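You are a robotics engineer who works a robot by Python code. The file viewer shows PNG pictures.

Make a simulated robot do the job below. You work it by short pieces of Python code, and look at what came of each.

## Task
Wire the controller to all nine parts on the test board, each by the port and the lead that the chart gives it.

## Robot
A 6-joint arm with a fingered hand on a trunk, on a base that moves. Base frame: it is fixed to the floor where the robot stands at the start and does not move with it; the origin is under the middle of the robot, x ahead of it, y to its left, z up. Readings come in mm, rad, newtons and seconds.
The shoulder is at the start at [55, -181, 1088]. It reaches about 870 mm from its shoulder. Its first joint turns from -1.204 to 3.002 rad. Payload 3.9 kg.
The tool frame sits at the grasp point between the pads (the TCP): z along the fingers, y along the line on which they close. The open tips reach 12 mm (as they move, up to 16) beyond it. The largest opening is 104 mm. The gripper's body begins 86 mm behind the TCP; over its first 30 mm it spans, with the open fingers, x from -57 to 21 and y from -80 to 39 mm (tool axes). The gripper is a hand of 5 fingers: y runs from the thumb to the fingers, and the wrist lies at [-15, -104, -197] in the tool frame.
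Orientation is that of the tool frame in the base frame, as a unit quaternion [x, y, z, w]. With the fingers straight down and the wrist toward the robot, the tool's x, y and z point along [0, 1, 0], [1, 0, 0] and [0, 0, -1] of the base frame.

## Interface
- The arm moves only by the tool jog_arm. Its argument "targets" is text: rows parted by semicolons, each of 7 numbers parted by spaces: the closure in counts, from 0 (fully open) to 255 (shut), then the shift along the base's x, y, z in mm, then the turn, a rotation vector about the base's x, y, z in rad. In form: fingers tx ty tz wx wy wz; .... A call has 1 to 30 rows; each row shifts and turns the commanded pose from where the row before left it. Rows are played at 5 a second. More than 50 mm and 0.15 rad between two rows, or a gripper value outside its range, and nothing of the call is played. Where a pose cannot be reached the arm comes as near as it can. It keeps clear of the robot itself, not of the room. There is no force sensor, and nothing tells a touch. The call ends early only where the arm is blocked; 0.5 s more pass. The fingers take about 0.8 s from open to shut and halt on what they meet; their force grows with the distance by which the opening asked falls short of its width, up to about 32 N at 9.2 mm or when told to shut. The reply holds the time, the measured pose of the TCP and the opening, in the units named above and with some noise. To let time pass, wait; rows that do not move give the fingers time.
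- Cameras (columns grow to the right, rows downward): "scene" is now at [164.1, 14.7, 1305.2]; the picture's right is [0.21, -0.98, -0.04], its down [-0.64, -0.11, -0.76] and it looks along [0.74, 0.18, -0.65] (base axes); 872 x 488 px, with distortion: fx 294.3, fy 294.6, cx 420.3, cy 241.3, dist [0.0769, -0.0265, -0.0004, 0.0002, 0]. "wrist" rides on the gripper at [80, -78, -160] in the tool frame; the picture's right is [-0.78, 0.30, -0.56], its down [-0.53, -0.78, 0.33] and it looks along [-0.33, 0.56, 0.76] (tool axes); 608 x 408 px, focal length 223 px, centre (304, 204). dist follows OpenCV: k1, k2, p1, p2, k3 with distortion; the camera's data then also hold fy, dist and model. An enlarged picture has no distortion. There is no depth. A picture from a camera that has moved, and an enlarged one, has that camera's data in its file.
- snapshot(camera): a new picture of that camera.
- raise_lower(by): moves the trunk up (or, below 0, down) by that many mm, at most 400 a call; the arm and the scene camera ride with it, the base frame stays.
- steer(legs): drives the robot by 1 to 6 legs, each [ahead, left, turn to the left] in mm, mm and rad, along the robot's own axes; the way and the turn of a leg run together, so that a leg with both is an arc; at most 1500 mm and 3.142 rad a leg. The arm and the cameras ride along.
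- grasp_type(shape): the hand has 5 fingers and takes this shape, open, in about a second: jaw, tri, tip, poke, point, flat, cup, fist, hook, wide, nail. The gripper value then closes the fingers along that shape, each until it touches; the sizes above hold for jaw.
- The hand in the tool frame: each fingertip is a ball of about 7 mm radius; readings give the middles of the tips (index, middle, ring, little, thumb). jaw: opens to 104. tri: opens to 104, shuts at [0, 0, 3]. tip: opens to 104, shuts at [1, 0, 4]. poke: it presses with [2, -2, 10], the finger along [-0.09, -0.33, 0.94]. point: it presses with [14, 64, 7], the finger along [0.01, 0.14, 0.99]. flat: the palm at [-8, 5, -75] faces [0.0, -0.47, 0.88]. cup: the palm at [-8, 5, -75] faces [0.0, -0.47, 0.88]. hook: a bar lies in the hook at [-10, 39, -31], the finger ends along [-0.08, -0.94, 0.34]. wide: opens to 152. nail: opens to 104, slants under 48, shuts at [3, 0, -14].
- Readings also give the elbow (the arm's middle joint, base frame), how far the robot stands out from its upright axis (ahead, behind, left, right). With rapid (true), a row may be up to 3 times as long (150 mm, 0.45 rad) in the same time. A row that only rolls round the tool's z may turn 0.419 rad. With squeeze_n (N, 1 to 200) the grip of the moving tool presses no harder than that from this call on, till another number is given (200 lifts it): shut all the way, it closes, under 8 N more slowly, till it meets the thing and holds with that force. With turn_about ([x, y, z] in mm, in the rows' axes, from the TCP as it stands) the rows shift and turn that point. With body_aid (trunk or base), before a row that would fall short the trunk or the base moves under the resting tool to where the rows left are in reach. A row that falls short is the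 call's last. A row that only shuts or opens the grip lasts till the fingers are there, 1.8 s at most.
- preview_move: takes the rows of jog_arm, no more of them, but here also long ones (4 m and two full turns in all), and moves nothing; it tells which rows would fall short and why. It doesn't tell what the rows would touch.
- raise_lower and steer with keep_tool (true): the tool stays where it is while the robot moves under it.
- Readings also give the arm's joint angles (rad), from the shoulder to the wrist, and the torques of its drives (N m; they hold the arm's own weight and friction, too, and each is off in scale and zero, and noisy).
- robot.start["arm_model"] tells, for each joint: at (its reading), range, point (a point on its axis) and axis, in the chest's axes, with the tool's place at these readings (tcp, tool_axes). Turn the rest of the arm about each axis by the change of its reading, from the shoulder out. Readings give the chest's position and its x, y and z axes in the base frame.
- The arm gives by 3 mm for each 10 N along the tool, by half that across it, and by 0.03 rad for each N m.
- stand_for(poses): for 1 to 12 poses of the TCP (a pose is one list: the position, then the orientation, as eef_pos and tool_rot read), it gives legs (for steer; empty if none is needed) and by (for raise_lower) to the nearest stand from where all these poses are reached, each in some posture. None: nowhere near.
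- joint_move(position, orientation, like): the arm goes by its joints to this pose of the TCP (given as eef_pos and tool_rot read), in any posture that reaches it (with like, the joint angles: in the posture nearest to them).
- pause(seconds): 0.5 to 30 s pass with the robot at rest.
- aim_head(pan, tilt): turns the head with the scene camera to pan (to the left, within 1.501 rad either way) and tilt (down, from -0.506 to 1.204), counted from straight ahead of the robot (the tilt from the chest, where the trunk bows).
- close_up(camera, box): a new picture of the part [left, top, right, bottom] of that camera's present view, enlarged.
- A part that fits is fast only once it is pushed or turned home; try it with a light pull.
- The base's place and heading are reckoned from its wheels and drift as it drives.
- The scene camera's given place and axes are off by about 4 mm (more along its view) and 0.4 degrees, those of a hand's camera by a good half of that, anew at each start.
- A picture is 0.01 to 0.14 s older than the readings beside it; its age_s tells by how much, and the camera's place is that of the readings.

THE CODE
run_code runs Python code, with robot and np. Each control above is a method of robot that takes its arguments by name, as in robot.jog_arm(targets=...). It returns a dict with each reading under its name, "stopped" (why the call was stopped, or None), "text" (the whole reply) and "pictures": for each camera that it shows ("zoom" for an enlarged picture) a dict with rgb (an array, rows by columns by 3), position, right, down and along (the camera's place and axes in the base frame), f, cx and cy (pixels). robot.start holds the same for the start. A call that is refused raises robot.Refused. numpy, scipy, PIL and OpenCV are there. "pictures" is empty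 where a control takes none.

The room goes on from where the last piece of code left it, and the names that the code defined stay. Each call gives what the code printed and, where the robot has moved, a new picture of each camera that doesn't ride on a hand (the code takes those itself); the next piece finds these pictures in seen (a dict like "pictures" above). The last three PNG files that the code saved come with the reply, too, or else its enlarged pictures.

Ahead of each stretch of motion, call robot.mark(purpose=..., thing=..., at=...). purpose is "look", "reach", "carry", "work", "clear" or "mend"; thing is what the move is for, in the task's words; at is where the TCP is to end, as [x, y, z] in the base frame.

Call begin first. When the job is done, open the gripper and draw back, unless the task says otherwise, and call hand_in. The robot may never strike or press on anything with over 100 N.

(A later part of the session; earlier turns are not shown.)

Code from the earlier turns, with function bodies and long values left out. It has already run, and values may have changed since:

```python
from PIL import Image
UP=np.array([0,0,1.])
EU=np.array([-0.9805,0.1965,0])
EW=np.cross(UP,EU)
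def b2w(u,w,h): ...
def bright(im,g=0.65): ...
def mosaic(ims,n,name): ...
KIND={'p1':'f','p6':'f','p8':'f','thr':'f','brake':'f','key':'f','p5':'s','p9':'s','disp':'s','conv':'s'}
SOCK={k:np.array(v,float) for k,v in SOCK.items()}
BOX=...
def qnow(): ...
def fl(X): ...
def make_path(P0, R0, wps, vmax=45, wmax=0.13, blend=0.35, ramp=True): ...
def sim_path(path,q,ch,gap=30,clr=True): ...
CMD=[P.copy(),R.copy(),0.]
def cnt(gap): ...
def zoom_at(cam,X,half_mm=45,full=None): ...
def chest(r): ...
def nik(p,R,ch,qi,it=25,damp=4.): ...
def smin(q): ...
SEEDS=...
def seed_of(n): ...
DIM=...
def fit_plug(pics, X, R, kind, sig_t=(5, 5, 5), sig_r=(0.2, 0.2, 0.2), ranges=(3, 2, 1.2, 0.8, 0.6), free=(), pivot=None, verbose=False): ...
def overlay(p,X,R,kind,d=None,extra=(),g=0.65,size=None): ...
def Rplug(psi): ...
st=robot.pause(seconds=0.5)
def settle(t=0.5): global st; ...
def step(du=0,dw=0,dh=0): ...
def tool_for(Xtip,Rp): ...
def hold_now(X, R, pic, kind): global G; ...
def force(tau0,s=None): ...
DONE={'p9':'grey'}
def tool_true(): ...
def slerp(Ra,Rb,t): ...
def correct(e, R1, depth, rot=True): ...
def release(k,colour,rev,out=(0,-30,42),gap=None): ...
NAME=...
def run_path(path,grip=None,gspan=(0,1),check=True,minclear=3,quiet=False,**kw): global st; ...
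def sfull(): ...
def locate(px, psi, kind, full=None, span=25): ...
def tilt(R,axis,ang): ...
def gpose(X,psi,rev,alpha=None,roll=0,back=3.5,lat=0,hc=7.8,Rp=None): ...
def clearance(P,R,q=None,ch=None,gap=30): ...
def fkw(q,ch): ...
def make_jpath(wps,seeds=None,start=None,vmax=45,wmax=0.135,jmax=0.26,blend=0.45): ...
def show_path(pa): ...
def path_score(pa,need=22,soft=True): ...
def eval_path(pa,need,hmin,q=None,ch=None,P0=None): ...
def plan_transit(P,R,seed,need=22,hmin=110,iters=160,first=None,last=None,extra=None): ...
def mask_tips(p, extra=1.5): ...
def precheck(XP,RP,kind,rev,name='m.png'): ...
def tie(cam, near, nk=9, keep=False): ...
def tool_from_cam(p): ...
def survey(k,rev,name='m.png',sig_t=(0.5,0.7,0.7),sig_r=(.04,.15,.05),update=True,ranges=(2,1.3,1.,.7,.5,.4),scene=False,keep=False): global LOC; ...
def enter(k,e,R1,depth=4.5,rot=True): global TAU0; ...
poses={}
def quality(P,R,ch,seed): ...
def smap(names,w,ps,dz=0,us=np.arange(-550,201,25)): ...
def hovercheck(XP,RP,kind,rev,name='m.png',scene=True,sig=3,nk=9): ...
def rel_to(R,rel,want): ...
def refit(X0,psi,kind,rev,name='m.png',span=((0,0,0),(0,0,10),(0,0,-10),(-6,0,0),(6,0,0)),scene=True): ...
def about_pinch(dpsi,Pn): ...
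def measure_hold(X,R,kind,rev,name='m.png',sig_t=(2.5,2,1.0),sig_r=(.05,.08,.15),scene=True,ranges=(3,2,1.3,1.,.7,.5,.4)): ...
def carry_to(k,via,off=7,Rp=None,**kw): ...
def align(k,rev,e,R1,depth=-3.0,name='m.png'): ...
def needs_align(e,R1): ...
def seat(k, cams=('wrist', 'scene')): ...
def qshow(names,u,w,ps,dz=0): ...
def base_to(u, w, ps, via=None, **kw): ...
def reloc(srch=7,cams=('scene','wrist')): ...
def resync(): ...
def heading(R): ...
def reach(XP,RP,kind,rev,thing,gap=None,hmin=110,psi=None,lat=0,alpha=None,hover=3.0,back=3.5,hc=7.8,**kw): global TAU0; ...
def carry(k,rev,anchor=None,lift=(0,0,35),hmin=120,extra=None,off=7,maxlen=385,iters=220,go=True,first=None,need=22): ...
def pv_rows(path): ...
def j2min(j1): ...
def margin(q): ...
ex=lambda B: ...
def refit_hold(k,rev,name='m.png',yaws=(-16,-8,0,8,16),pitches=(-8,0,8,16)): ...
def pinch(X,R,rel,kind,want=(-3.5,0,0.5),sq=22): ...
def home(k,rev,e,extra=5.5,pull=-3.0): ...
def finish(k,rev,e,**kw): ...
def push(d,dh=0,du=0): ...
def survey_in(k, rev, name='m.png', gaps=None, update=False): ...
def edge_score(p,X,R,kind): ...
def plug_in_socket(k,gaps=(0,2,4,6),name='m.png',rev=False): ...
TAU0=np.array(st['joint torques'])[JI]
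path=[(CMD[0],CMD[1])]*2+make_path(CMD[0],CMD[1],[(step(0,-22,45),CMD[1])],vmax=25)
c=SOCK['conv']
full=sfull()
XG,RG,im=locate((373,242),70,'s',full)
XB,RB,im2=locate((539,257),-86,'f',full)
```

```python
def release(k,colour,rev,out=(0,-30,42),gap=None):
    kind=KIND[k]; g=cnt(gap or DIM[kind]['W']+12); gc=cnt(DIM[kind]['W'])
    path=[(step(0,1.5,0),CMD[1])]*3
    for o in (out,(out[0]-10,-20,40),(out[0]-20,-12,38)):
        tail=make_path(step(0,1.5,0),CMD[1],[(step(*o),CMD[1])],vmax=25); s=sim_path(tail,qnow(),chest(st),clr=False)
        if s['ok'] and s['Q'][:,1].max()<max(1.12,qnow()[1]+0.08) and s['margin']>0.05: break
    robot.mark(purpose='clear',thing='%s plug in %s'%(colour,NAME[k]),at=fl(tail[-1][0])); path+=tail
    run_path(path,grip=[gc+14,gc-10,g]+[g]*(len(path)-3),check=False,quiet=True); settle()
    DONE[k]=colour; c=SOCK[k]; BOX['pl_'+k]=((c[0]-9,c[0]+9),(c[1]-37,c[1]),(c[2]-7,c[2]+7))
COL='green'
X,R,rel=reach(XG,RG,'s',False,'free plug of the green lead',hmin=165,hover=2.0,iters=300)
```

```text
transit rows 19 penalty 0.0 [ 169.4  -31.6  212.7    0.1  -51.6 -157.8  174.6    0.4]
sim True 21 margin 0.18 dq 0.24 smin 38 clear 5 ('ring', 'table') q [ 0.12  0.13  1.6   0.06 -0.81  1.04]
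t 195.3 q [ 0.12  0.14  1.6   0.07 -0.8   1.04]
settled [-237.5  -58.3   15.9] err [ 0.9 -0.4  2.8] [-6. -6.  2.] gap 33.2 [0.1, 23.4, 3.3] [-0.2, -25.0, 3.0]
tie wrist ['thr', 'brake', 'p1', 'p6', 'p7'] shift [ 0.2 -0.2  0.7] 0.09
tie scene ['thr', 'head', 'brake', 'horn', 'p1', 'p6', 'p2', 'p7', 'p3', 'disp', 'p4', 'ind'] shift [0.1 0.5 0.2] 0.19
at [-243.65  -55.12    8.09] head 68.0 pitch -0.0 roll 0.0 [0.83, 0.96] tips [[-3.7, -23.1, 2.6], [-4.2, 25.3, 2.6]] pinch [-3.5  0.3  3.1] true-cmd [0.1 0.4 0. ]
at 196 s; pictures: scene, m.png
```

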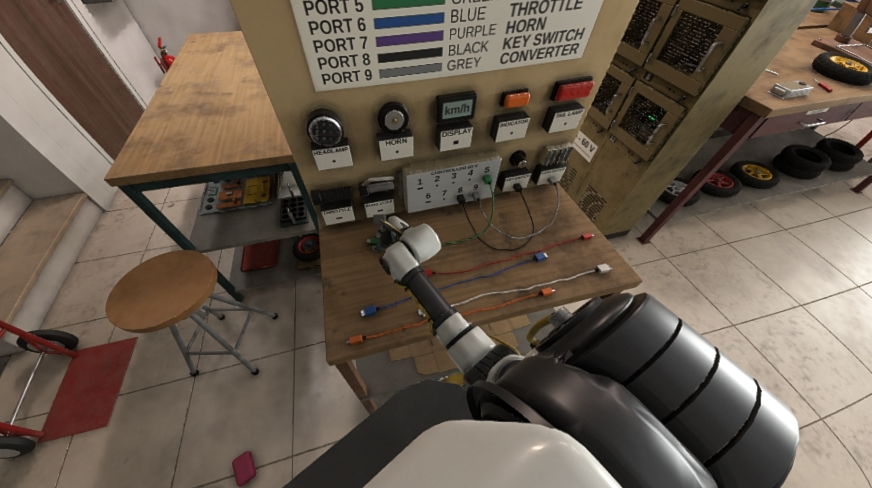

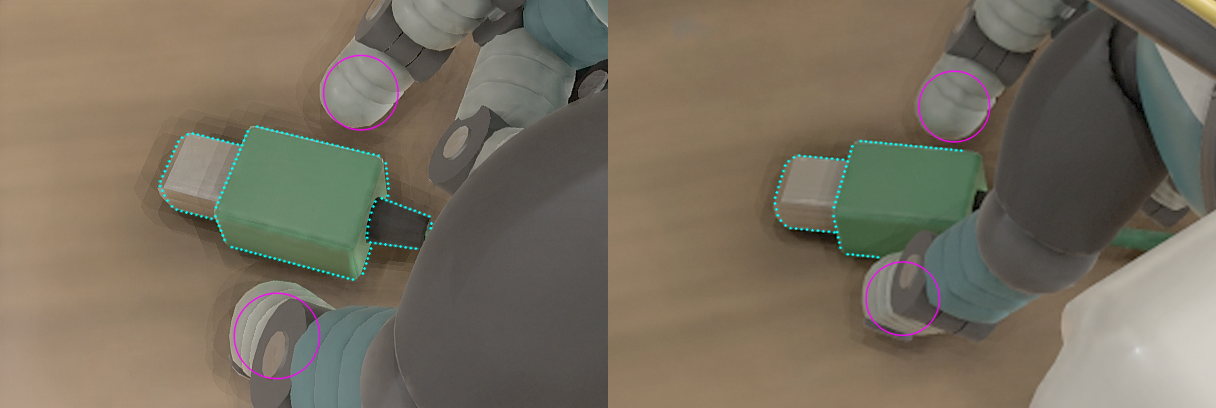

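```python
pinch(X,R,rel,'s',want=(-4,0,-0.5),sq=26)
X1,R1=measure_hold(X,R,'s',False,sig_t=(2.5,2,0.5),sig_r=(.03,.012,.15),name='h.png')
pa=carry('disp',False,anchor=(85,-100,35),maxlen=290,lift=(12,-10,28),hmin=0)
e,R1=survey('disp',False,keep=True,sig_t=(1,1,0.7),sig_r=(.06,.1,.1),ranges=(3,2,1.3,1,.7,.5,.4))
```

```text
settled [-238.1  -58.5   11.7] err [-0.2 -0.7  2.2] [-9. -3.  0.] gap 18.3 [1.3, 14.0, 2.5] [0.3, -14.5, 1.4]
tie wrist ['thr', 'brake', 'p1', 'p6', 'p7'] shift [ 0.5 -0.1  0.8] 0.25
tie scene ['thr', 'head', 'brake', 'horn', 'p1', 'p6', 'p2', 'p7', 'p3', 'disp', 'p4', 'ind'] shift [0.2 0.5 0. ] 0.19
hold at [-243.65  -54.34    7.92] head 69.9 pitch -0.1 roll -0.3 [0.75, 0.96] [121, 74] pinch on plug [-4.3  0.5  1.5]
transit rows 12 penalty 0.0 [-158.2  -72.8   99.6    0.3  -59.5  -58.1  190.1    0.8]
[[-231. -191. -142.  -92.  -41.   -1.   -1.]
 [ -63.  -70.  -70.  -63.  -58.  -49.  -30.]
 [  25.   70.  114.  160.  209.  249.  249.]]
sim True 14 margin 0.17 dq 0.16 smin 79 clear 17 ('ring', 'table') q [ 0.45  0.42  1.75 -0.45 -1.79  1.92]
t 201.5 q [ 0.45  0.42  1.76 -0.46 -1.79  1.92]
settled [ -1.6 -28.1 250.6] err [-1.1 -0.5  1.1] [-4.  0.  2.] gap 18.0 [1.3, 14.0, 2.5] [0.3, -14.5, 1.4]
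tie wrist ['p1', 'p6', 'p2', 'p7', 'p3', 'disp', 'ind'] shift [-0.1 -0.5 -0.7] 0.24
slip [ 0.1 -0.  -0.3] [-0.   0.3 -1.9] [0.7] [121] | at [ -0.45 -20.14 245.33] head -1.8 pitch -0.3 roll 0.1
NOSE [ 0.34 -6.21 -0.87]
at 202 s; pictures: scene, h.png, m.png
```

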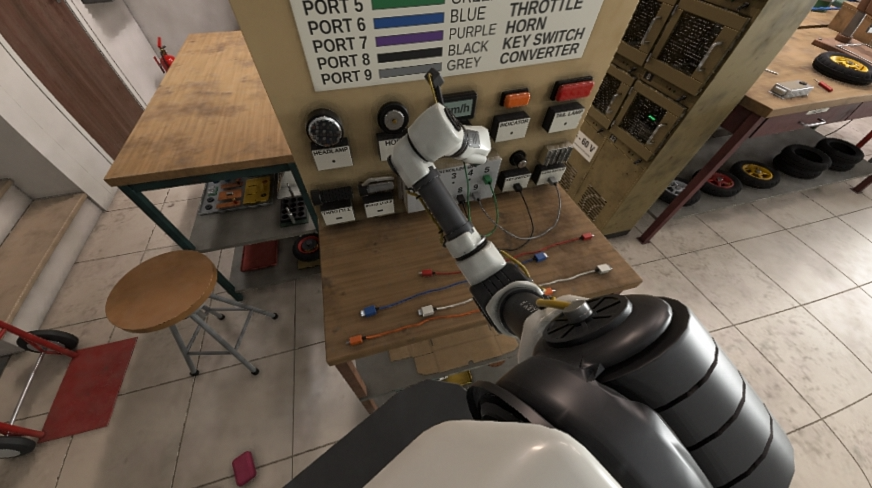

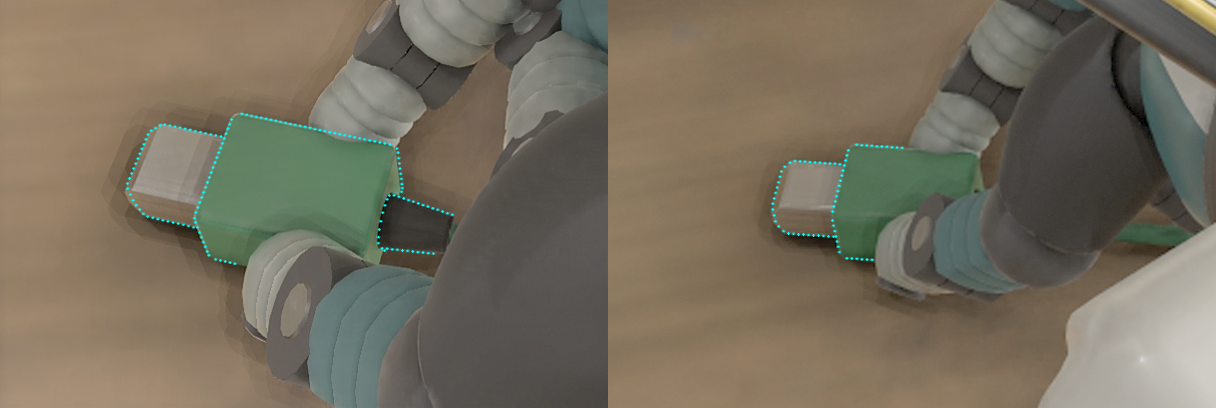

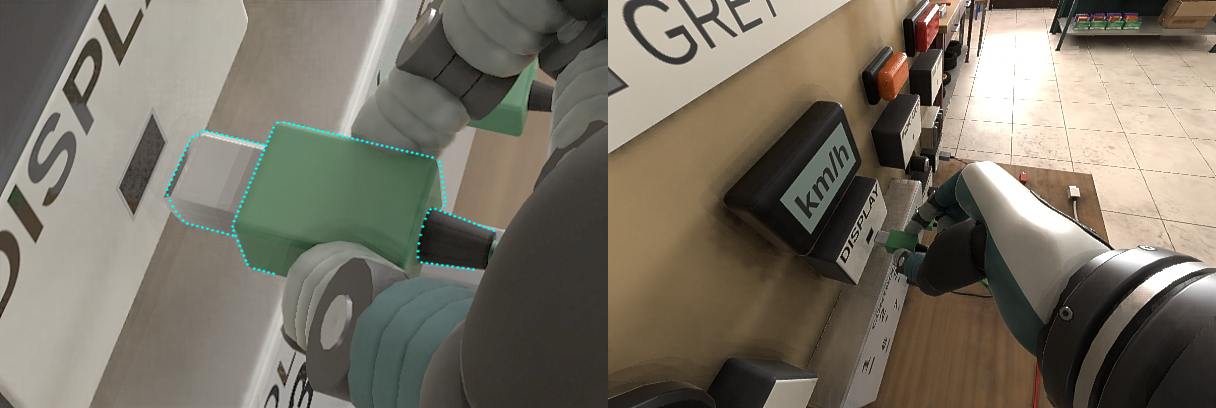

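```python
def home(k,rev,e,extra=4.5,pull=-3.0):
    nl=DIM[G['kind']]['nl']; tol=1.5 if rev else 0.9; dh=-(0.9 if rev else 1.3); du=0.4 if rev else -1.6
    U=du;Hh=dh
    F=push(nl-e[1]+extra,dh-0.6*np.clip(e[2],-1,1),du-0.5*np.clip(e[0],-1,1))
    for i in range(3):
        e1,R1=survey_in(k,rev)
        if e1[1]>nl-tol and F[1]>7: break
        if i==2 or e1[1]<3.0: print('NOT HOME'); return False
        a=R1[:,0]; c_h=np.clip(30*a[2],-2.5,2.5); c_u=np.clip(45*(a@EU),-3.5,3.5); U+=0.6*c_u;Hh+=0.6*c_h
        F=push(np.clip((15-F[1])/1.7,0,4),c_h,c_u)
    F=push(-(F[1]-pull)/1.65,-Hh,-U)
    e2,_=survey_in(k,rev)
    ok=e2[1]>nl-tol-0.4 and e2[1]>e1[1]-1.4 and F[1]<-0.5; print('HOLDS' if ok else 'CHECK'); return ok
def finish(k,rev,e,**kw):
    if home(k,rev,e):
        im0=np.array(Image.open('m.png'))[:,608:]; release(k,COL,rev,**kw); mosaic([im0]+seat(k),3,'m.png'); return True
    return False
robot.mark(purpose='work',thing='green plug into the display',at=fl(step(0,19,0.8)))
enter('disp',e,R1,rot=False); e,R1=survey_in('disp',False,name='h.png')
if e[1]>1.8: finish('disp',False,e)
```

```text
settled [  0.6 -16.7 251.9] err [1.5 0.2 1.6] [-4.  0.  2.] gap 18.0 [1.3, 14.0, 2.5] [-0.3, -14.0, 2.2]
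force [-0.5  2.1  0.8]
tie wrist ['p1', 'p6', 'p2', 'p7', 'p3', 'ind'] shift [ 1.   0.2 -0.1] 0.27
tried [(9.6, 0.81), (9.7, 0.78), (12.2, 0.34), (15.4, 0.27)] slip [-0.4 -0.2 -0.6] at [  0.17 -10.68 246.15] head 0.0 pitch -0.1 roll 0.5 NOSE [0.14 3.26 0.04] of 12.9
settled [ -0.9  -9.8 250.9] err [ 1.6 -7.   1.9] [-1.  4. -4.] gap 17.9 [1.3, 14.0, 2.5] [-2.1, -13.4, 0.3]
force [-4.3 13.7  0.6]
tie wrist [] shift [0. 0. 0.] None
tried [(2.0, 0.78), (2.2, 0.8), (6.5, 0.3)] slip [-2.9 -0.3 -0.3] at [ -0.42  -3.28 248.07] head 0.4 pitch -2.1 roll -1.9 NOSE [-0.61 10.65  1.06] of 12.9
settled [ -0.4  -6.3 249.2] err [ 2.4 -4.3  1.3] [-4.  1. -3.] gap 17.9 [1.3, 14.0, 2.5] [-0.6, -13.0, 2.6]
force [-3.2  9.  -0.1]
tie wrist ['p1', 'p2', 'ind'] shift [-0.8  0.1 -1.6] 0.19
tried [(-0.0, 0.87), (-0.0, 0.88), (3.3, 0.35)] slip [-1.6 -0.3 -0.1] at [ -0.29  -1.   246.04] head -0.9 pitch -0.4 roll -1.0 NOSE [ 0.08 12.94 -0.22] of 12.9
settled [ -0.5  -7.9 250.2] err [0.6 1.4 0.3] [-3.  4.  5.] gap 18.1 [1.3, 14.0, 2.5] [0.9, -14.5, 1.6]
force [-2.2 -1.5  0.9]
tie wrist ['ind'] shift [ 0.3 -0.6  0.1] 0.04
tried [(-0.2, 0.86), (1.7, 0.46), (4.2, 0.31)] slip [-0.3 -0.2 -0.2] at [ -0.53  -0.82 245.99] head -1.3 pitch -1.0 roll -0.6 NOSE [ 0.05 13.11 -0.52] of 12.9
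HOLDS
settled [ -2.2 -40.1 292.7] err [-1.1 -0.8  0.8] [-4.  1.  4.] gap 30.1 [0.0, 22.7, 3.7] [0.1, -23.0, 3.3]
tie wrist [] shift [0. 0. 0.] None
tie scene ['brake', 'p4', 'ind', 'tail'] shift [0.2 0.2 0.1] 0.07
SEAT disp gap -2.25 at [ -0.38   1.21 246.03] head -0.2 pitch 0.7 roll 1.1 [0.88, 0.37] [96, 66]
at 212 s; pictures: scene, h.png, m.png
```

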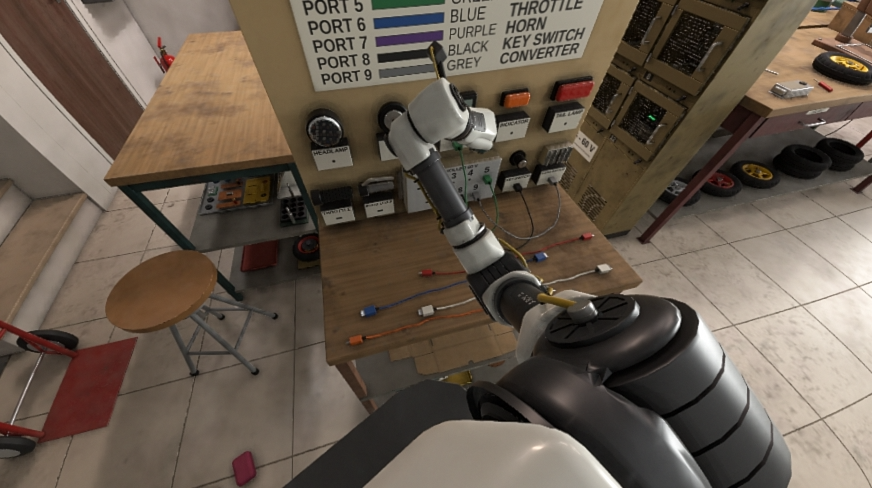

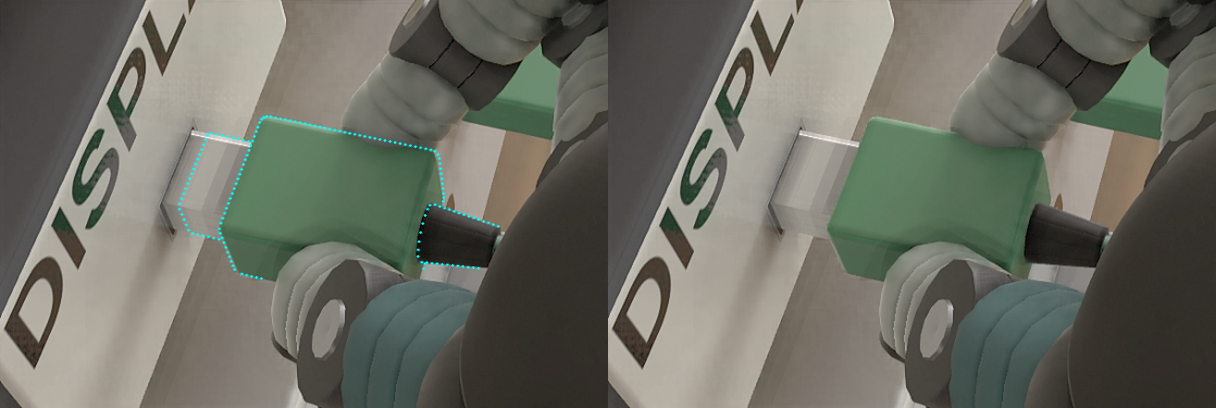

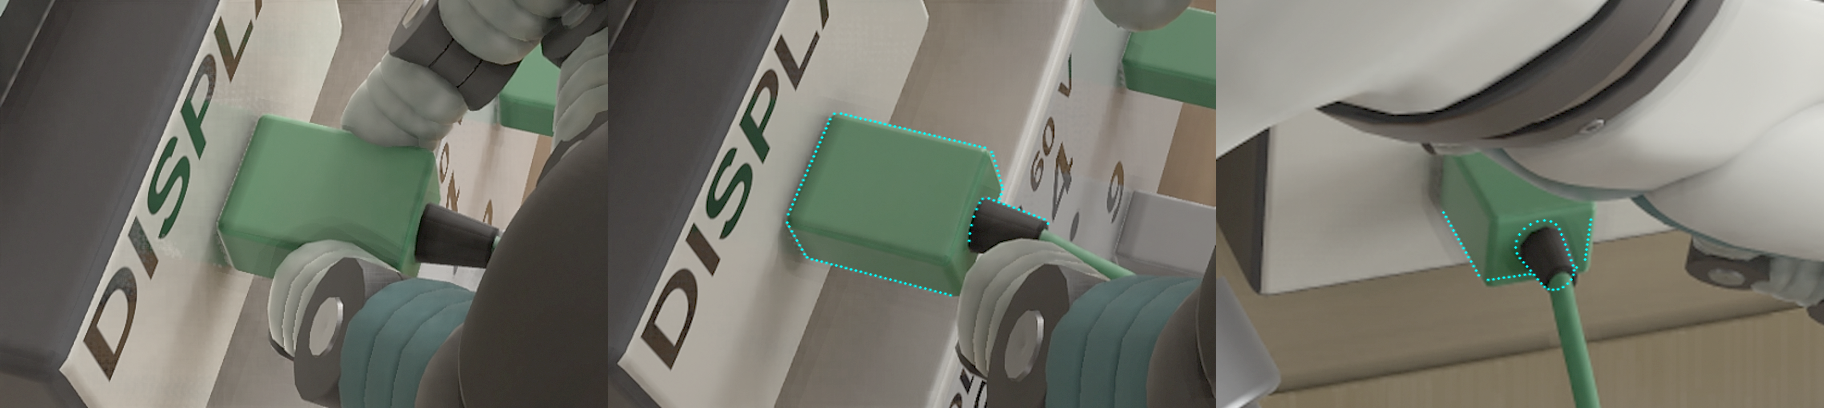

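```python
DIM['r'].update(L=26,W=13.4,H=13.3,nl=9.1,nw=5.5,nh=5.5,b0=4.05,b1=2.93,cl=1.6,ch=1.0)
full=sfull()
XR,RR,im=locate((426,273),90,'r',full)
S0=zoom_at('scene',XR,36); X_,R_,inf=fit_plug([S0],XR,RR,'r',sig_t=(3,3,0.01),sig_r=(.002,.002,.1),ranges=(1.5,1,.7,.5),free=('L','W','H','nl','nw','cl','ch')); print({k:round(float(v),2) for k,v in inf['dim'].items()},inf['inl'])
XB,RB,im2=locate((368,312),95,'f',full)
XW,RW,im3=locate((425,311),90,'f',full)
mosaic([overlay(S0,X_,R_,'r',inf['dim']),im2,im3],3,'m.png')
ch=chest(st)
for n,(P,R),sd in [('redL',gpose(XR,heading(RR),False),'Np'),('blueL',gpose(XB,heading(RB),False),'Np'),('whiteL',gpose(XW,heading(RW),False),'Np')]+[(n,poses[n],n) for n in ('p4','p6','p1','thr*','brake*','brake','thr','p1*')]:
    q,er=nik(P,R,ch,np.array(SEEDS[sd]) if sd in SEEDS else seed_of(sd),80); print(n,q.round(2),round(er,1),round(margin(q),2),round(smin(q)))
```

```text
located at [-129.29 -194.55    8.1 ] head 77.0 pitch 0.0 roll 0.0 0.89
{'L': 25.86, 'W': 13.52, 'H': 13.47, 'nl': 9.01, 'nw': 5.57, 'nh': 5.5, 'b0': 4.05, 'b1': 2.93, 'cl': 1.69, 'ch': 1.0} [0.87]
located at [-290.13 -263.25    8.1 ] head 94.8 pitch 0.0 roll 0.0 0.91
located at [-156.57 -297.99    8.1 ] head 89.9 pitch 0.0 roll 0.0 0.92
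redL [-0.49  0.6   2.    0.3  -0.55  1.23] 0.0 0.51 72
blueL [-0.33  0.03  2.13  0.4  -0.96  0.48] 0.0 0.1 81
whiteL [-0.74  0.61  2.19  0.39 -0.46  1.01] 0.0 0.32 69
p4 [ 0.22  0.51  1.6  -0.35 -1.49  2.14] 0.1 0.52 91
p6 [ 0.32  0.15  1.4  -0.71 -1.4   2.18] 0.0 0.33 99
p1 [ 0.39  0.1   1.5  -0.75 -1.52  2.07] 0.0 0.32 104
thr* [ 0.4   0.02  1.51  0.43 -1.   -1.53] 0.1 0.24 90
brake* [ 0.27  0.34  1.64  0.74 -0.98 -1.51] 0.0 0.5 81
brake [ 0.51 -0.13  1.08 -1.   -1.38  2.34] 0.0 0.15 87
thr [ 0.73 -0.29  0.66 -1.14 -1.4   2.6 ] 0.0 0.12 58
p1* [ 0.08  0.85  1.81  1.13 -0.84 -1.36] 0.0 0.7 64
at 212 s; pictures: m.png
```

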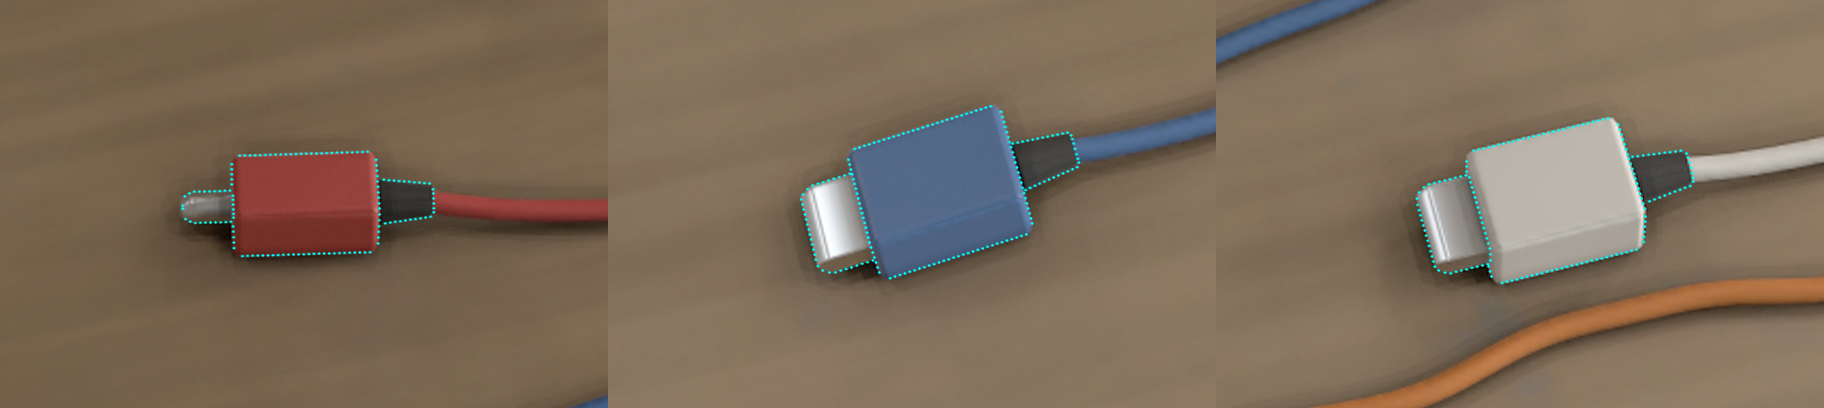

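```python
DIM['r'].update(L=25.9,W=13.5,H=13.45,nl=9.0,nw=5.55,nh=5.55,cl=1.7)
CORDS={'green':((-8,30),(-110,-24),(30,240))}
from contextlib import contextmanager
@contextmanager
def cords(*names):
    for n in names: BOX['cord_'+n]=CORDS[n]
    try: yield
    finally:
        for n in names: BOX.pop('cord_'+n,None)
COL='red'
with cords('green'):
    X,R,rel=reach(XR,RR,'r',False,'left plug of the red lead',hmin=60,hover=2.0,iters=300,gap=29)
Image.fromarray(bright(zoom_at('scene',b2w(50,-80,130),190)['rgb'])).save('s0.png')
```

```text
transit rows 14 penalty 0.0 [-124.8  -41.1  264.5    0.3  -97.1 -183.7  103.9    0.7]
sim True 16 margin 0.11 dq 0.2 smin 38 clear 5 ('ring', 'table') q [-0.49  0.61  2.01  0.3  -0.55  1.24]
t 215.7 q [-0.48  0.61  2.    0.32 -0.54  1.23]
settled [-123.6 -196.8   13.3] err [-0.1 -0.9  0.2] [-4. -7.  5.] gap 28.5 [-0.3, 22.4, 3.6] [0.4, -21.9, 3.7]
tie wrist ['thr', 'brake', 'p6', 'p7'] shift [ 1.4 -1.5 -0. ] 0.22
tie scene ['thr', 'head', 'brake', 'horn', 'p1', 'p6', 'p2', 'p7', 'p3', 'p4', 'ind', 'tail'] shift [0.2 0.2 0.2] 0.23
at [-129.17 -194.2     8.24] head 77.2 pitch 0.0 roll 0.1 [0.88, 0.92] tips [[-2.9, -22.7, 1.8], [-2.4, 21.6, 2.2]] pinch [-2.6 -0.3  2.8] true-cmd [-0.7  0.9 -0.1]
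at 216 s; pictures: scene, m.png, s0.png
```

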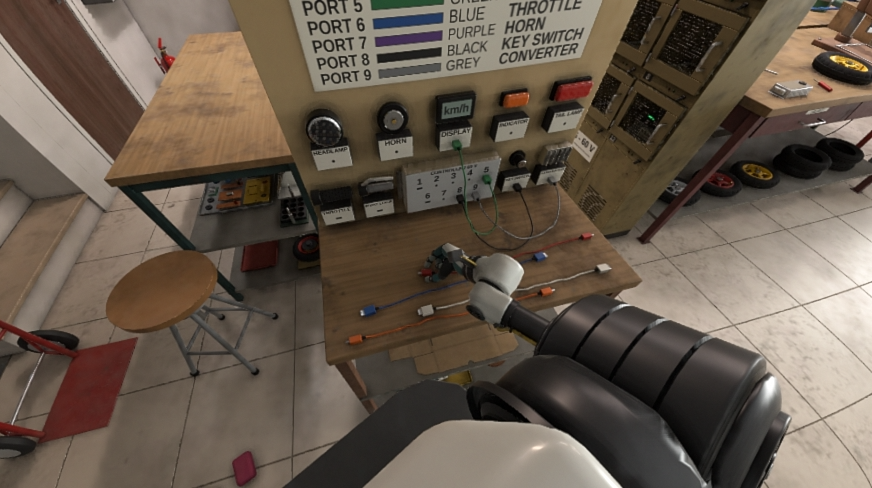

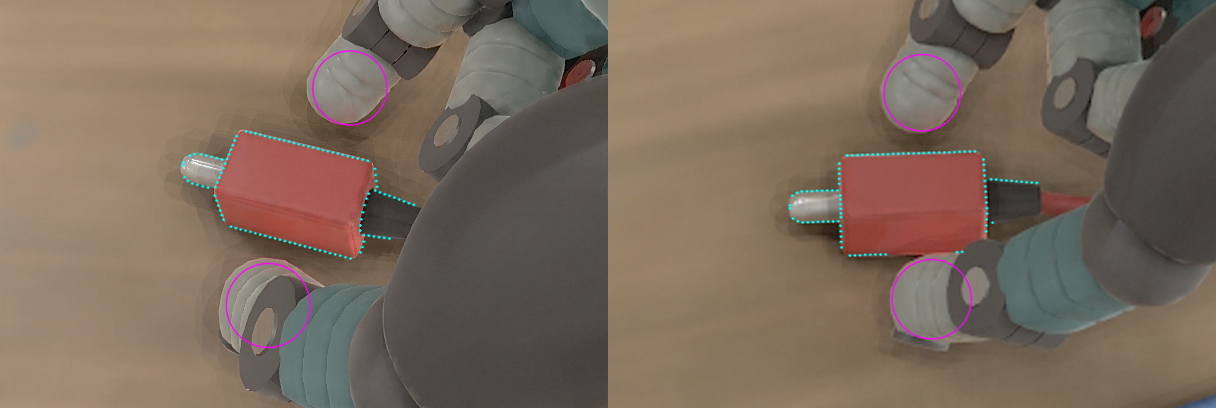

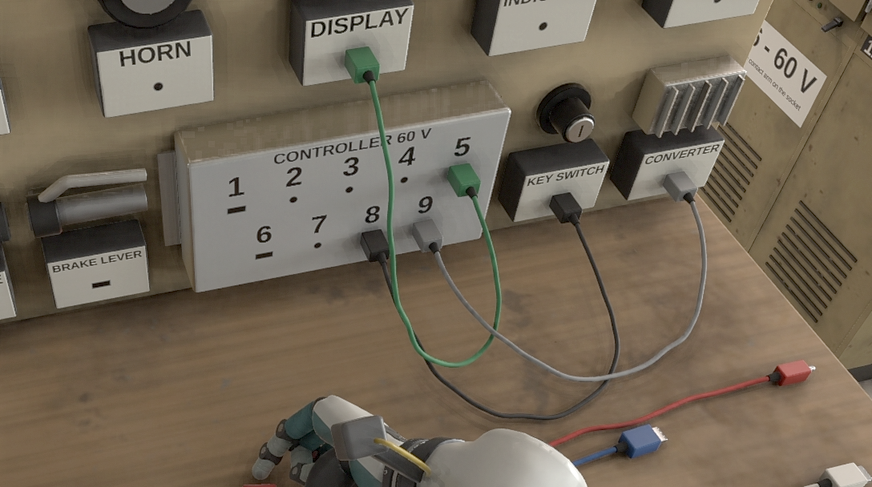

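```python
pinch(X,R,rel,'r',want=(-4,0,-0.5),sq=24)
X1,R1=measure_hold(X,R,'r',False,sig_t=(2.5,2,0.5),sig_r=(.05,.012,.15),name='h.png')
Pt,Rt=tool_for(b2w(*SOCK['p4'])-EW*7,Rplug(0))
wps=[(step(8,3,30),slerp(CMD[1],Rt,0.08)),(b2w(10,-185,120),slerp(CMD[1],Rt,0.85)),(b2w(68,-135,145),Rt),(Pt+EU*8-EW*30+UP*4,Rt),(Pt-EW*6,Rt)]
pa=make_path(CMD[0],CMD[1],wps,wmax=0.135,blend=0.5)+[(Pt-EW*2.2,Rt),(Pt,Rt)]
show_path(pa); print(pv_rows(pa)[:200])
```

```text
settled [-123.1 -195.3   12.4] err [-0.8  1.2  2.6] [-9. -9.  5.] gap 14.5 [1.5, 10.6, 2.8] [0.8, -12.3, 1.9]
tie wrist ['thr', 'brake', 'p6', 'p7'] shift [ 0.7 -0.1 -1.3] 0.33
tie scene ['thr', 'head', 'brake', 'horn', 'p1', 'p6', 'p2', 'p7', 'p3', 'p4', 'ind', 'tail'] shift [0.2 0.2 0.2] 0.18
hold at [-129.51 -194.51    8.38] head 78.7 pitch 0.1 roll 0.5 [0.85, 0.82] [81, 78] pinch on plug [-4.2 -0.3  0.6]
ok True n 17 dq 0.22 margin 0.3 (9.68262296832495, 'itip', 'pl_p5') smin 45 j2max 0.71
[[-119.  -94.  -64.  -33.   -3.   45.   59.   48.   48.]
 [-195. -192. -190. -188. -186. -155.  -82.  -42.  -36.]
 [  24.   53.   72.   92.  112.  135.  138.  132.  132.]
 [-100.  -96.  -88.  -79.  -67.  -32.  -21.  -32.  -32.]
 [-282. -281. -276. -265. -249. -201. -123.  -82.  -76.]
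 [ 198.  227.  246.  266.  285.  308.  311.  305.  305.]]
every row is in reach
fingertips at the last pose, as now bent (base frame): [[804.0, 204.0, 1011.0], [826.0, 249.0, 1051.0], [832.0, 265.0, 1046.0], [835.0, 277.0, 1042.0], [826.0, 201.0, 1011.0]]
at 219 s; pictures: scene, h.png
```

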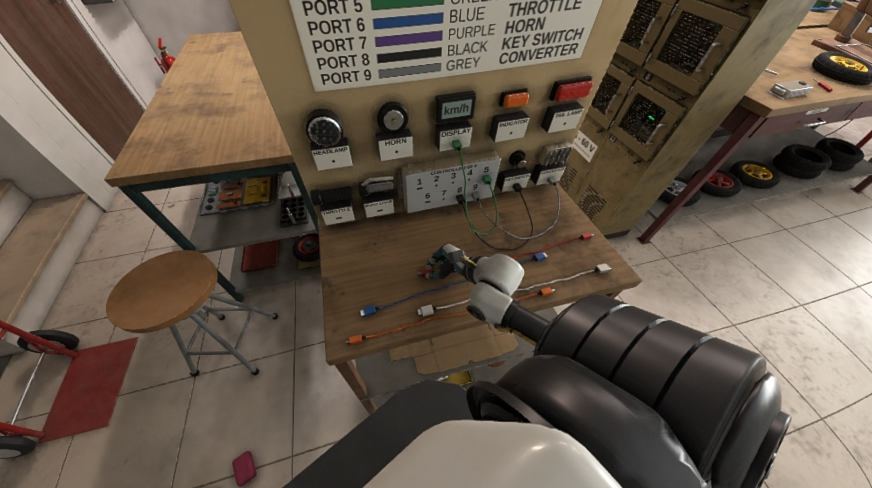

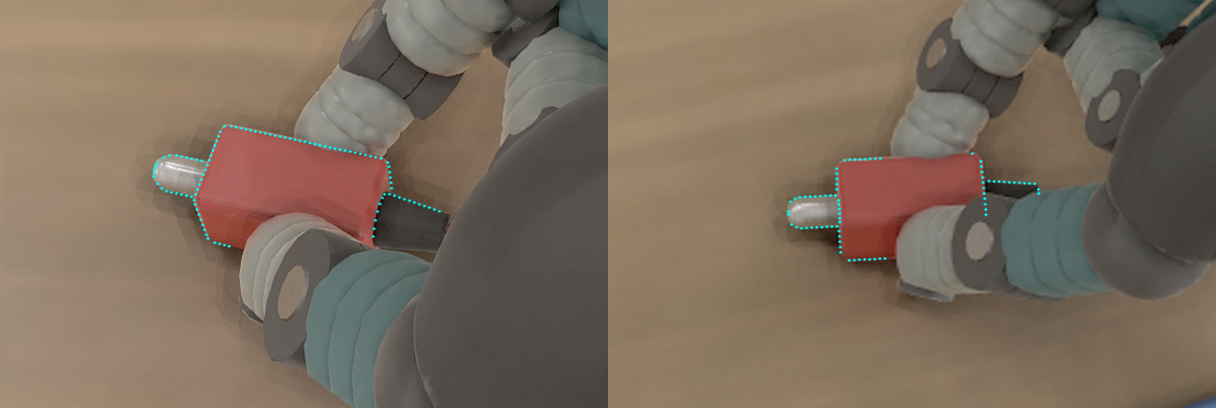

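```python
robot.mark(purpose='carry',thing='red plug to port 4',at=fl(Pt)); run_path(pa); settle()
e,R1=survey('p4',False,keep=True,sig_t=(1,1,0.7),sig_r=(.1,.08,.1),ranges=(3,2,1.3,1,.7,.5,.4))
```

```text
sim True 17 margin 0.3 dq 0.22 smin 45 clear 10 ('itip', 'pl_p5') q [ 0.19  0.5   1.64 -0.37 -1.52  2.17]
t 223.2 q [ 0.18  0.52  1.65 -0.36 -1.52  2.17]
settled [ 48.8 -35.9 131.7] err [ 0.6 -0.4  0. ] [-3.  0.  1.] gap 14.6 [1.4, 11.1, 3.4] [0.8, -12.3, 1.9]
tie wrist ['p2', 'p3', 'ind'] shift [-0.1 -1.5 -0.4] 0.04
slip [ 0.1  0.2 -0.2] [ 1.5 -0.3 -1.2] [0.56] [79] | at [ 47.79 -28.21 129.1 ] head -1.0 pitch 0.3 roll 1.5
NOSE [ 0.22 -6.26  0.08]
at 224 s; pictures: scene, m.png
```

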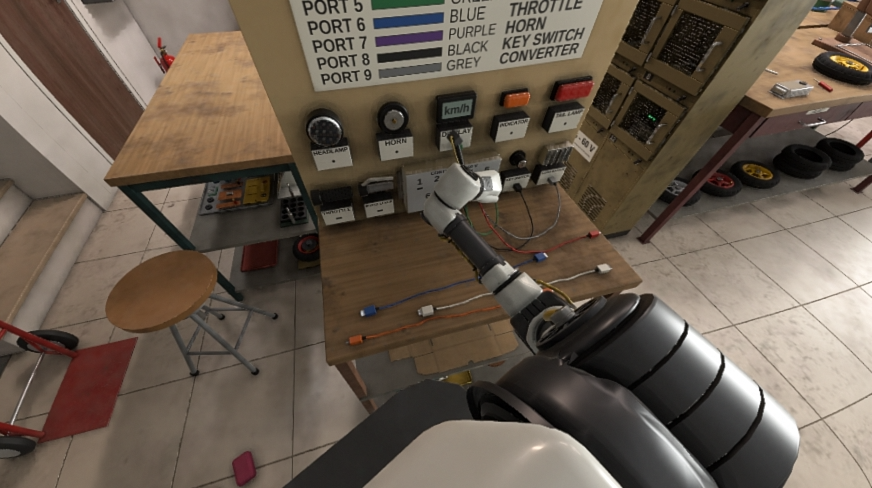

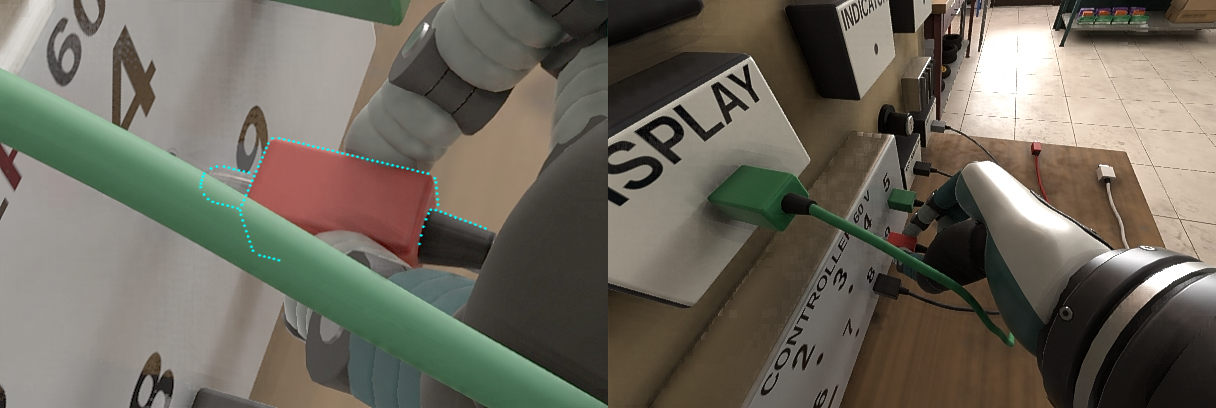

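```python
import inspect
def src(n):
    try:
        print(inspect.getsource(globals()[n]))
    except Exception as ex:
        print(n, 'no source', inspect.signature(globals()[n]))
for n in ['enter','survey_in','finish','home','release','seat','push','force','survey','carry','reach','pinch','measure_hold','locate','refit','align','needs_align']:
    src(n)
print(e,R1,COL,CMD,DONE.keys())
```

```text
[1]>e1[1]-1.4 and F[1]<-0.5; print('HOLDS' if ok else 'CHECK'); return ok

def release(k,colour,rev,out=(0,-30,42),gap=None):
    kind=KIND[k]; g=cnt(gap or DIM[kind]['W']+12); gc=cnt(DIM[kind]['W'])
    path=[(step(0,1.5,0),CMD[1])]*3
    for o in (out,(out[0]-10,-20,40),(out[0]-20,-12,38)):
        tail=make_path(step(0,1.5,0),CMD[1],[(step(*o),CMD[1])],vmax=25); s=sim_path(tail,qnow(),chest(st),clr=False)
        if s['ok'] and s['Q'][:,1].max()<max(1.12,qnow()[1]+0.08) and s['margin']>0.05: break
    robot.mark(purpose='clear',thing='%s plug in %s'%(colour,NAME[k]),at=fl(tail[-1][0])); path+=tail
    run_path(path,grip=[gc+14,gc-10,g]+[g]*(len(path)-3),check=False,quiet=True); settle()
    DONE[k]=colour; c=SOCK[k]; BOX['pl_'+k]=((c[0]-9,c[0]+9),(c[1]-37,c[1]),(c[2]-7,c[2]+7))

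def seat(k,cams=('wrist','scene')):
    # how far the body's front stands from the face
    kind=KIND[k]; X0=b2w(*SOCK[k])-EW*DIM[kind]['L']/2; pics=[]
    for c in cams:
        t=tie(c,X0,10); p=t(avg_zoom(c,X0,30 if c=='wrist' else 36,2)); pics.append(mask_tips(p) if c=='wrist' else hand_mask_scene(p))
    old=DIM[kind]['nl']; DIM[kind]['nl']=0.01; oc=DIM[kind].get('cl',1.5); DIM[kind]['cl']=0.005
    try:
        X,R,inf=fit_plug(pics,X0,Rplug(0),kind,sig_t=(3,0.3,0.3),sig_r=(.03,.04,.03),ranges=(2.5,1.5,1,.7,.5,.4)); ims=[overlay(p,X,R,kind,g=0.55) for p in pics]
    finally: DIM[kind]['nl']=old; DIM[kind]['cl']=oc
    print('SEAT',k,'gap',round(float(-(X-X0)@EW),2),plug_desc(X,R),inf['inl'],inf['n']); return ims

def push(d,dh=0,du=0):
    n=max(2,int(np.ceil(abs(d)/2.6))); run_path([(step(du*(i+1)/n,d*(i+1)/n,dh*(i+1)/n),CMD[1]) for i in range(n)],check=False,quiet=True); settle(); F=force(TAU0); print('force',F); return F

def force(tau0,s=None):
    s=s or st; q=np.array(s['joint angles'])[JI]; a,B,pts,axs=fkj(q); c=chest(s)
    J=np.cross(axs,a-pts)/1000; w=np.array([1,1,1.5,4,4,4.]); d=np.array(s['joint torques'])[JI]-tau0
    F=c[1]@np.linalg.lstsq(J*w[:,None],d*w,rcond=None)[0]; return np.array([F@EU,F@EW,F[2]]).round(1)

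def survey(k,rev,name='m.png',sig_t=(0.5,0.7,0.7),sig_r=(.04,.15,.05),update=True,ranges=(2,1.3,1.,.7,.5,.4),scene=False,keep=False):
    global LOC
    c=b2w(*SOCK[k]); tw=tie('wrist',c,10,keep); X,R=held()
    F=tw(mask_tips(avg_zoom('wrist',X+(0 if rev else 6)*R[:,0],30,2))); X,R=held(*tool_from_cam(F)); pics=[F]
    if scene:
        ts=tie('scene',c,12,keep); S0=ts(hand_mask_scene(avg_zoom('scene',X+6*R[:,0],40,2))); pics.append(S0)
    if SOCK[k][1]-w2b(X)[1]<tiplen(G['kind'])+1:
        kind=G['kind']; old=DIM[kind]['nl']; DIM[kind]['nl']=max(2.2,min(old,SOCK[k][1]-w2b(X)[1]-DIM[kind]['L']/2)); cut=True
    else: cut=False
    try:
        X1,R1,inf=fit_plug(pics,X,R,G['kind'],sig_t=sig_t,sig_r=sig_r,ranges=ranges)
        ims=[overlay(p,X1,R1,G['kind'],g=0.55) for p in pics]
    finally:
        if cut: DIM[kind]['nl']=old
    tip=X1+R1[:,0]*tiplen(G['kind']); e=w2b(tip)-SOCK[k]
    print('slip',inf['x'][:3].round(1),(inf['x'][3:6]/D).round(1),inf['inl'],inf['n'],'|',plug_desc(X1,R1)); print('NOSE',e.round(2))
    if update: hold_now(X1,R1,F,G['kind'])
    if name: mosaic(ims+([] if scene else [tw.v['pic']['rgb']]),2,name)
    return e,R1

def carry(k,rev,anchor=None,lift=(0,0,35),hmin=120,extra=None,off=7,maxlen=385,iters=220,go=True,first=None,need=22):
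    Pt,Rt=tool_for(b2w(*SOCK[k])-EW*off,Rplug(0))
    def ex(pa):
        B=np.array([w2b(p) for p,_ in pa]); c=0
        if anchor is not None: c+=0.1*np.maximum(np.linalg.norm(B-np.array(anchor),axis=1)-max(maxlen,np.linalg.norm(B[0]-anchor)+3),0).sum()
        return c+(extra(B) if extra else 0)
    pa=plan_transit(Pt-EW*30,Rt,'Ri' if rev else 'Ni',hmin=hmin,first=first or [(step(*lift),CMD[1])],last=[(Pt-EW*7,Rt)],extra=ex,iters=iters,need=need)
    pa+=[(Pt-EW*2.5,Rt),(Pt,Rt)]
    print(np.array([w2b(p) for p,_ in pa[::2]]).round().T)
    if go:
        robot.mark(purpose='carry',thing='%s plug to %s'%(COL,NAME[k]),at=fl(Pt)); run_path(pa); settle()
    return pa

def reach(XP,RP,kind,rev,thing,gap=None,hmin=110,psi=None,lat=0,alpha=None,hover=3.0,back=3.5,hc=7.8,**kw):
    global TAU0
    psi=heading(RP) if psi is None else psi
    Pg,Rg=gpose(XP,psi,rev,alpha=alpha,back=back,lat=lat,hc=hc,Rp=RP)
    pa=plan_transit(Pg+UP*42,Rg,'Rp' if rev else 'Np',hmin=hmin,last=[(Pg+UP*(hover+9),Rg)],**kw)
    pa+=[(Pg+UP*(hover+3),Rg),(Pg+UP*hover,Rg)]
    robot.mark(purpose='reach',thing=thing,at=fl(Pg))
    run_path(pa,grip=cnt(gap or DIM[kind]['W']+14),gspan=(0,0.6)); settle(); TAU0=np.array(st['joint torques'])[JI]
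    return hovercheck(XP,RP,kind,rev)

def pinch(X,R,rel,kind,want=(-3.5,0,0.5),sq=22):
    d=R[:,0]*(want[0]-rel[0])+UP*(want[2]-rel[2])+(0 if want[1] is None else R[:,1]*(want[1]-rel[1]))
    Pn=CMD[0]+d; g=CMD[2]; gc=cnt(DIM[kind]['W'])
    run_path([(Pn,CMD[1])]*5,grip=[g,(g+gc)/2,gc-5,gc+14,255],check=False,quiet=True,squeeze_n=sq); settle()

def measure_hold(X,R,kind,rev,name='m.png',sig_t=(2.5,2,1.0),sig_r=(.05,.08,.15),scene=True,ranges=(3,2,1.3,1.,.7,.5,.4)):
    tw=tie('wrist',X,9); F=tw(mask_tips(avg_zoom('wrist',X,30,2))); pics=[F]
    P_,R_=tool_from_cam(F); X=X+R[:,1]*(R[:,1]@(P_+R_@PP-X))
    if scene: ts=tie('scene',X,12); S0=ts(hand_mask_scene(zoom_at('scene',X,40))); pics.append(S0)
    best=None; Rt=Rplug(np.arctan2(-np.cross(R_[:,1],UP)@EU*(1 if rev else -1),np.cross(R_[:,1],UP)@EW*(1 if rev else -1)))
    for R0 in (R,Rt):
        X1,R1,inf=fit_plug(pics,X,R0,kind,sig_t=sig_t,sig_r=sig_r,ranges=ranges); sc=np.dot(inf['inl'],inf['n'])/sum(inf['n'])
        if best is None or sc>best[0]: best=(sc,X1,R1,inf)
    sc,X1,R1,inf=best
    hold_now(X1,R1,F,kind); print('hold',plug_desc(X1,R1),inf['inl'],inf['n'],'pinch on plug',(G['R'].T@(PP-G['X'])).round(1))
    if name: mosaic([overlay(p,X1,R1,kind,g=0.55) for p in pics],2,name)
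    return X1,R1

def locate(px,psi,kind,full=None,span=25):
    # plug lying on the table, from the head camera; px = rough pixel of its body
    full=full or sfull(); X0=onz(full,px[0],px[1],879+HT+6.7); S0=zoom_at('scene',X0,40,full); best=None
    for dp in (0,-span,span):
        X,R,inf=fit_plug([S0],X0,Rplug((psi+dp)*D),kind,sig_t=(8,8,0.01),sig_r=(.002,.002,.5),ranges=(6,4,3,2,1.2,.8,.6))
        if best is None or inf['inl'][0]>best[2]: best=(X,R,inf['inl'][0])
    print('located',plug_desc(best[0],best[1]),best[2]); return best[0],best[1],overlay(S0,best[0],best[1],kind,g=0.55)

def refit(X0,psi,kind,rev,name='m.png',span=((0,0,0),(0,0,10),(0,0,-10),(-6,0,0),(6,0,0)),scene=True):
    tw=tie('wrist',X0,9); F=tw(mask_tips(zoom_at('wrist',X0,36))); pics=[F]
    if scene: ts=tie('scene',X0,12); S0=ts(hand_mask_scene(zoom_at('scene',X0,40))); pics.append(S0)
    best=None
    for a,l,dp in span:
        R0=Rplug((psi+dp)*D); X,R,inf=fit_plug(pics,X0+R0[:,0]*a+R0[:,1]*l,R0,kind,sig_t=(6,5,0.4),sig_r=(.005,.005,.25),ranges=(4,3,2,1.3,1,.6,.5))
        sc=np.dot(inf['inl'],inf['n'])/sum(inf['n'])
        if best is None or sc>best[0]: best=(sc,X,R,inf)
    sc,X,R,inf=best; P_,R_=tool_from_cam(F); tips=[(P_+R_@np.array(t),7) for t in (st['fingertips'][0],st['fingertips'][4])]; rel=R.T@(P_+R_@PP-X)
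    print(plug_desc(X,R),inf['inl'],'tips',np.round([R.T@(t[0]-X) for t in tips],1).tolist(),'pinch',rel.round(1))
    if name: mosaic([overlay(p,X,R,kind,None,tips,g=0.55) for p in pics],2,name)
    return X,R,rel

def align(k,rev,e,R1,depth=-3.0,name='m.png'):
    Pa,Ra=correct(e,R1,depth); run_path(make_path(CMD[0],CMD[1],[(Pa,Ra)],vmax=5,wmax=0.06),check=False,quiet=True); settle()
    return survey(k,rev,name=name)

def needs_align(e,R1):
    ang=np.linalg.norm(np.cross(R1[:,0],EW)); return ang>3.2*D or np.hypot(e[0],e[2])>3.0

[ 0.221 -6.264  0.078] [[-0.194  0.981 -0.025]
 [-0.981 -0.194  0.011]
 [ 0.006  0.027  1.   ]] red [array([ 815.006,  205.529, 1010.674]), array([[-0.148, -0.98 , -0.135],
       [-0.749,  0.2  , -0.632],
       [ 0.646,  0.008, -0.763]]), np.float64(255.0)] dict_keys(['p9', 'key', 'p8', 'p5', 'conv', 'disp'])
at 224 s; pictures: none, as the robot has not moved
```

```python
robot.mark(purpose='work',thing='red plug into port P4',at=fl(step(0,16,0)))
enter('p4',e,R1,rot=False)
e,R1=survey_in('p4',False)
```

```text
settled [ 47.5 -27.2 135.2] err [-0.5 -2.4  3.6] [-0.  4.  3.] gap 12.1 [1.2, 10.6, 3.1] [0.8, -12.3, 1.9]
force [-0.4  3.6 -0.4]
tie wrist ['p2', 'p7', 'p3', 'ind'] shift [ 0.8  0.2 -1.7] 0.25
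tried [(6.5, 0.71), (6.6, 0.71), (9.3, 0.45), (11.7, 0.34)] slip [-0.5 -0.3 -0.3] at [ 48.   -19.42 129.83] head 0.2 pitch -0.9 roll 0.4 NOSE [-0.04  2.52  0.35] of 9.0
at 226 s; pictures: scene, m.png
```

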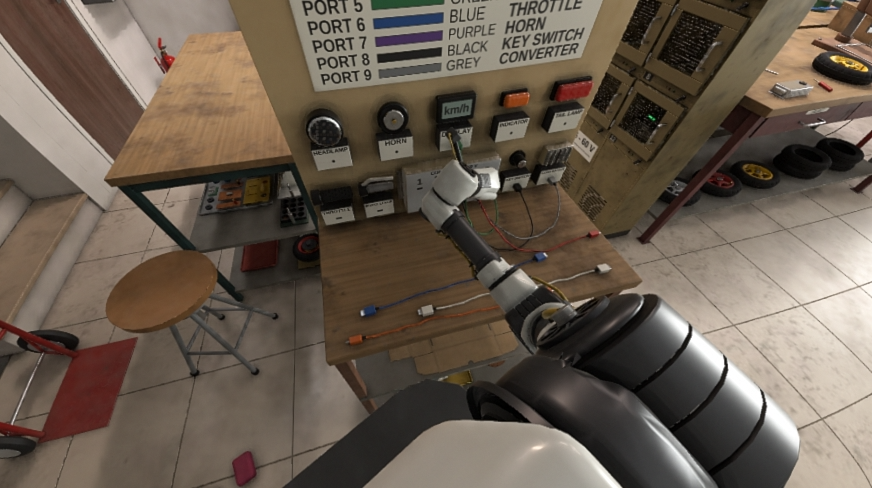

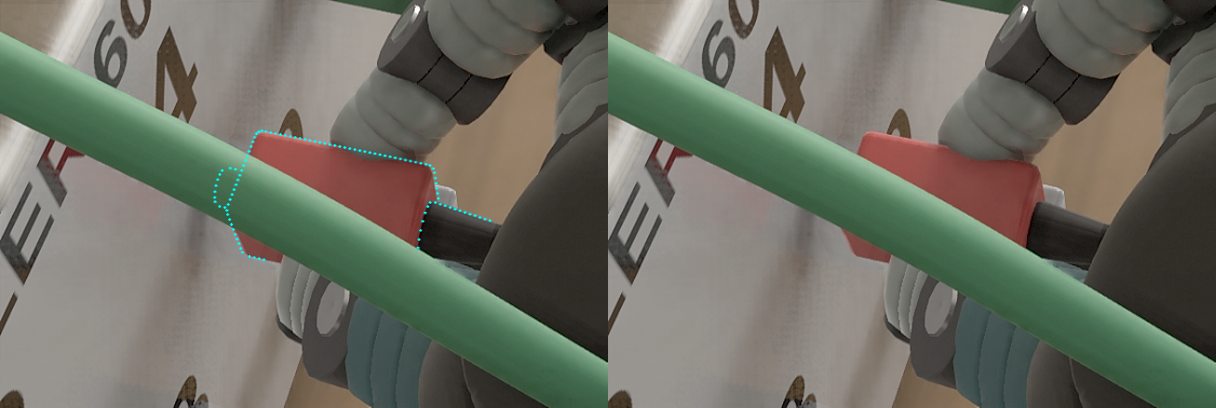

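```python
ok=home('p4',False,e)
print(ok)
```

```text
settled [ 47.  -19.4 132.9] err [ 0.6 -5.6  2.8] [-2.  4. -0.] gap 12.9 [1.2, 10.6, 3.1] [0.8, -10.4, 1.8]
force [-2.1 10.4 -2.6]
tie wrist ['p2', 'p3', 'ind'] shift [ 1.   1.2 -0. ] 0.27
tried [(0.2, 0.46), (0.3, 0.45), (4.8, 0.25)] slip [-1.5 -0.5  0.1] at [ 47.7  -13.11 129.43] head -1.0 pitch -0.9 roll 0.8 NOSE [ 0.12  8.83 -0.05] of 9.0
settled [ 47.5 -21.9 132.8] err [-0.5  0.   1.4] [-3.  1.  4.] gap 12.4 [1.2, 10.6, 3.1] [2.8, -11.6, 2.2]
force [-1.2 -1.8 -1.2]
tie wrist ['p2', 'ind'] shift [ 0.3 -1.2 -0.6] 0.02
tried [(0.1, 0.48), (0.2, 0.48), (4.4, 0.29), (8.5, 0.5)] slip [-7.6  0.3 -0.1] at [ 46.16 -21.41 128.43] head -1.6 pitch 0.8 roll 1.5 NOSE [-1.19  0.53 -0.39] of 9.0
CHECK
False
at 230 s; pictures: scene, m.png
```

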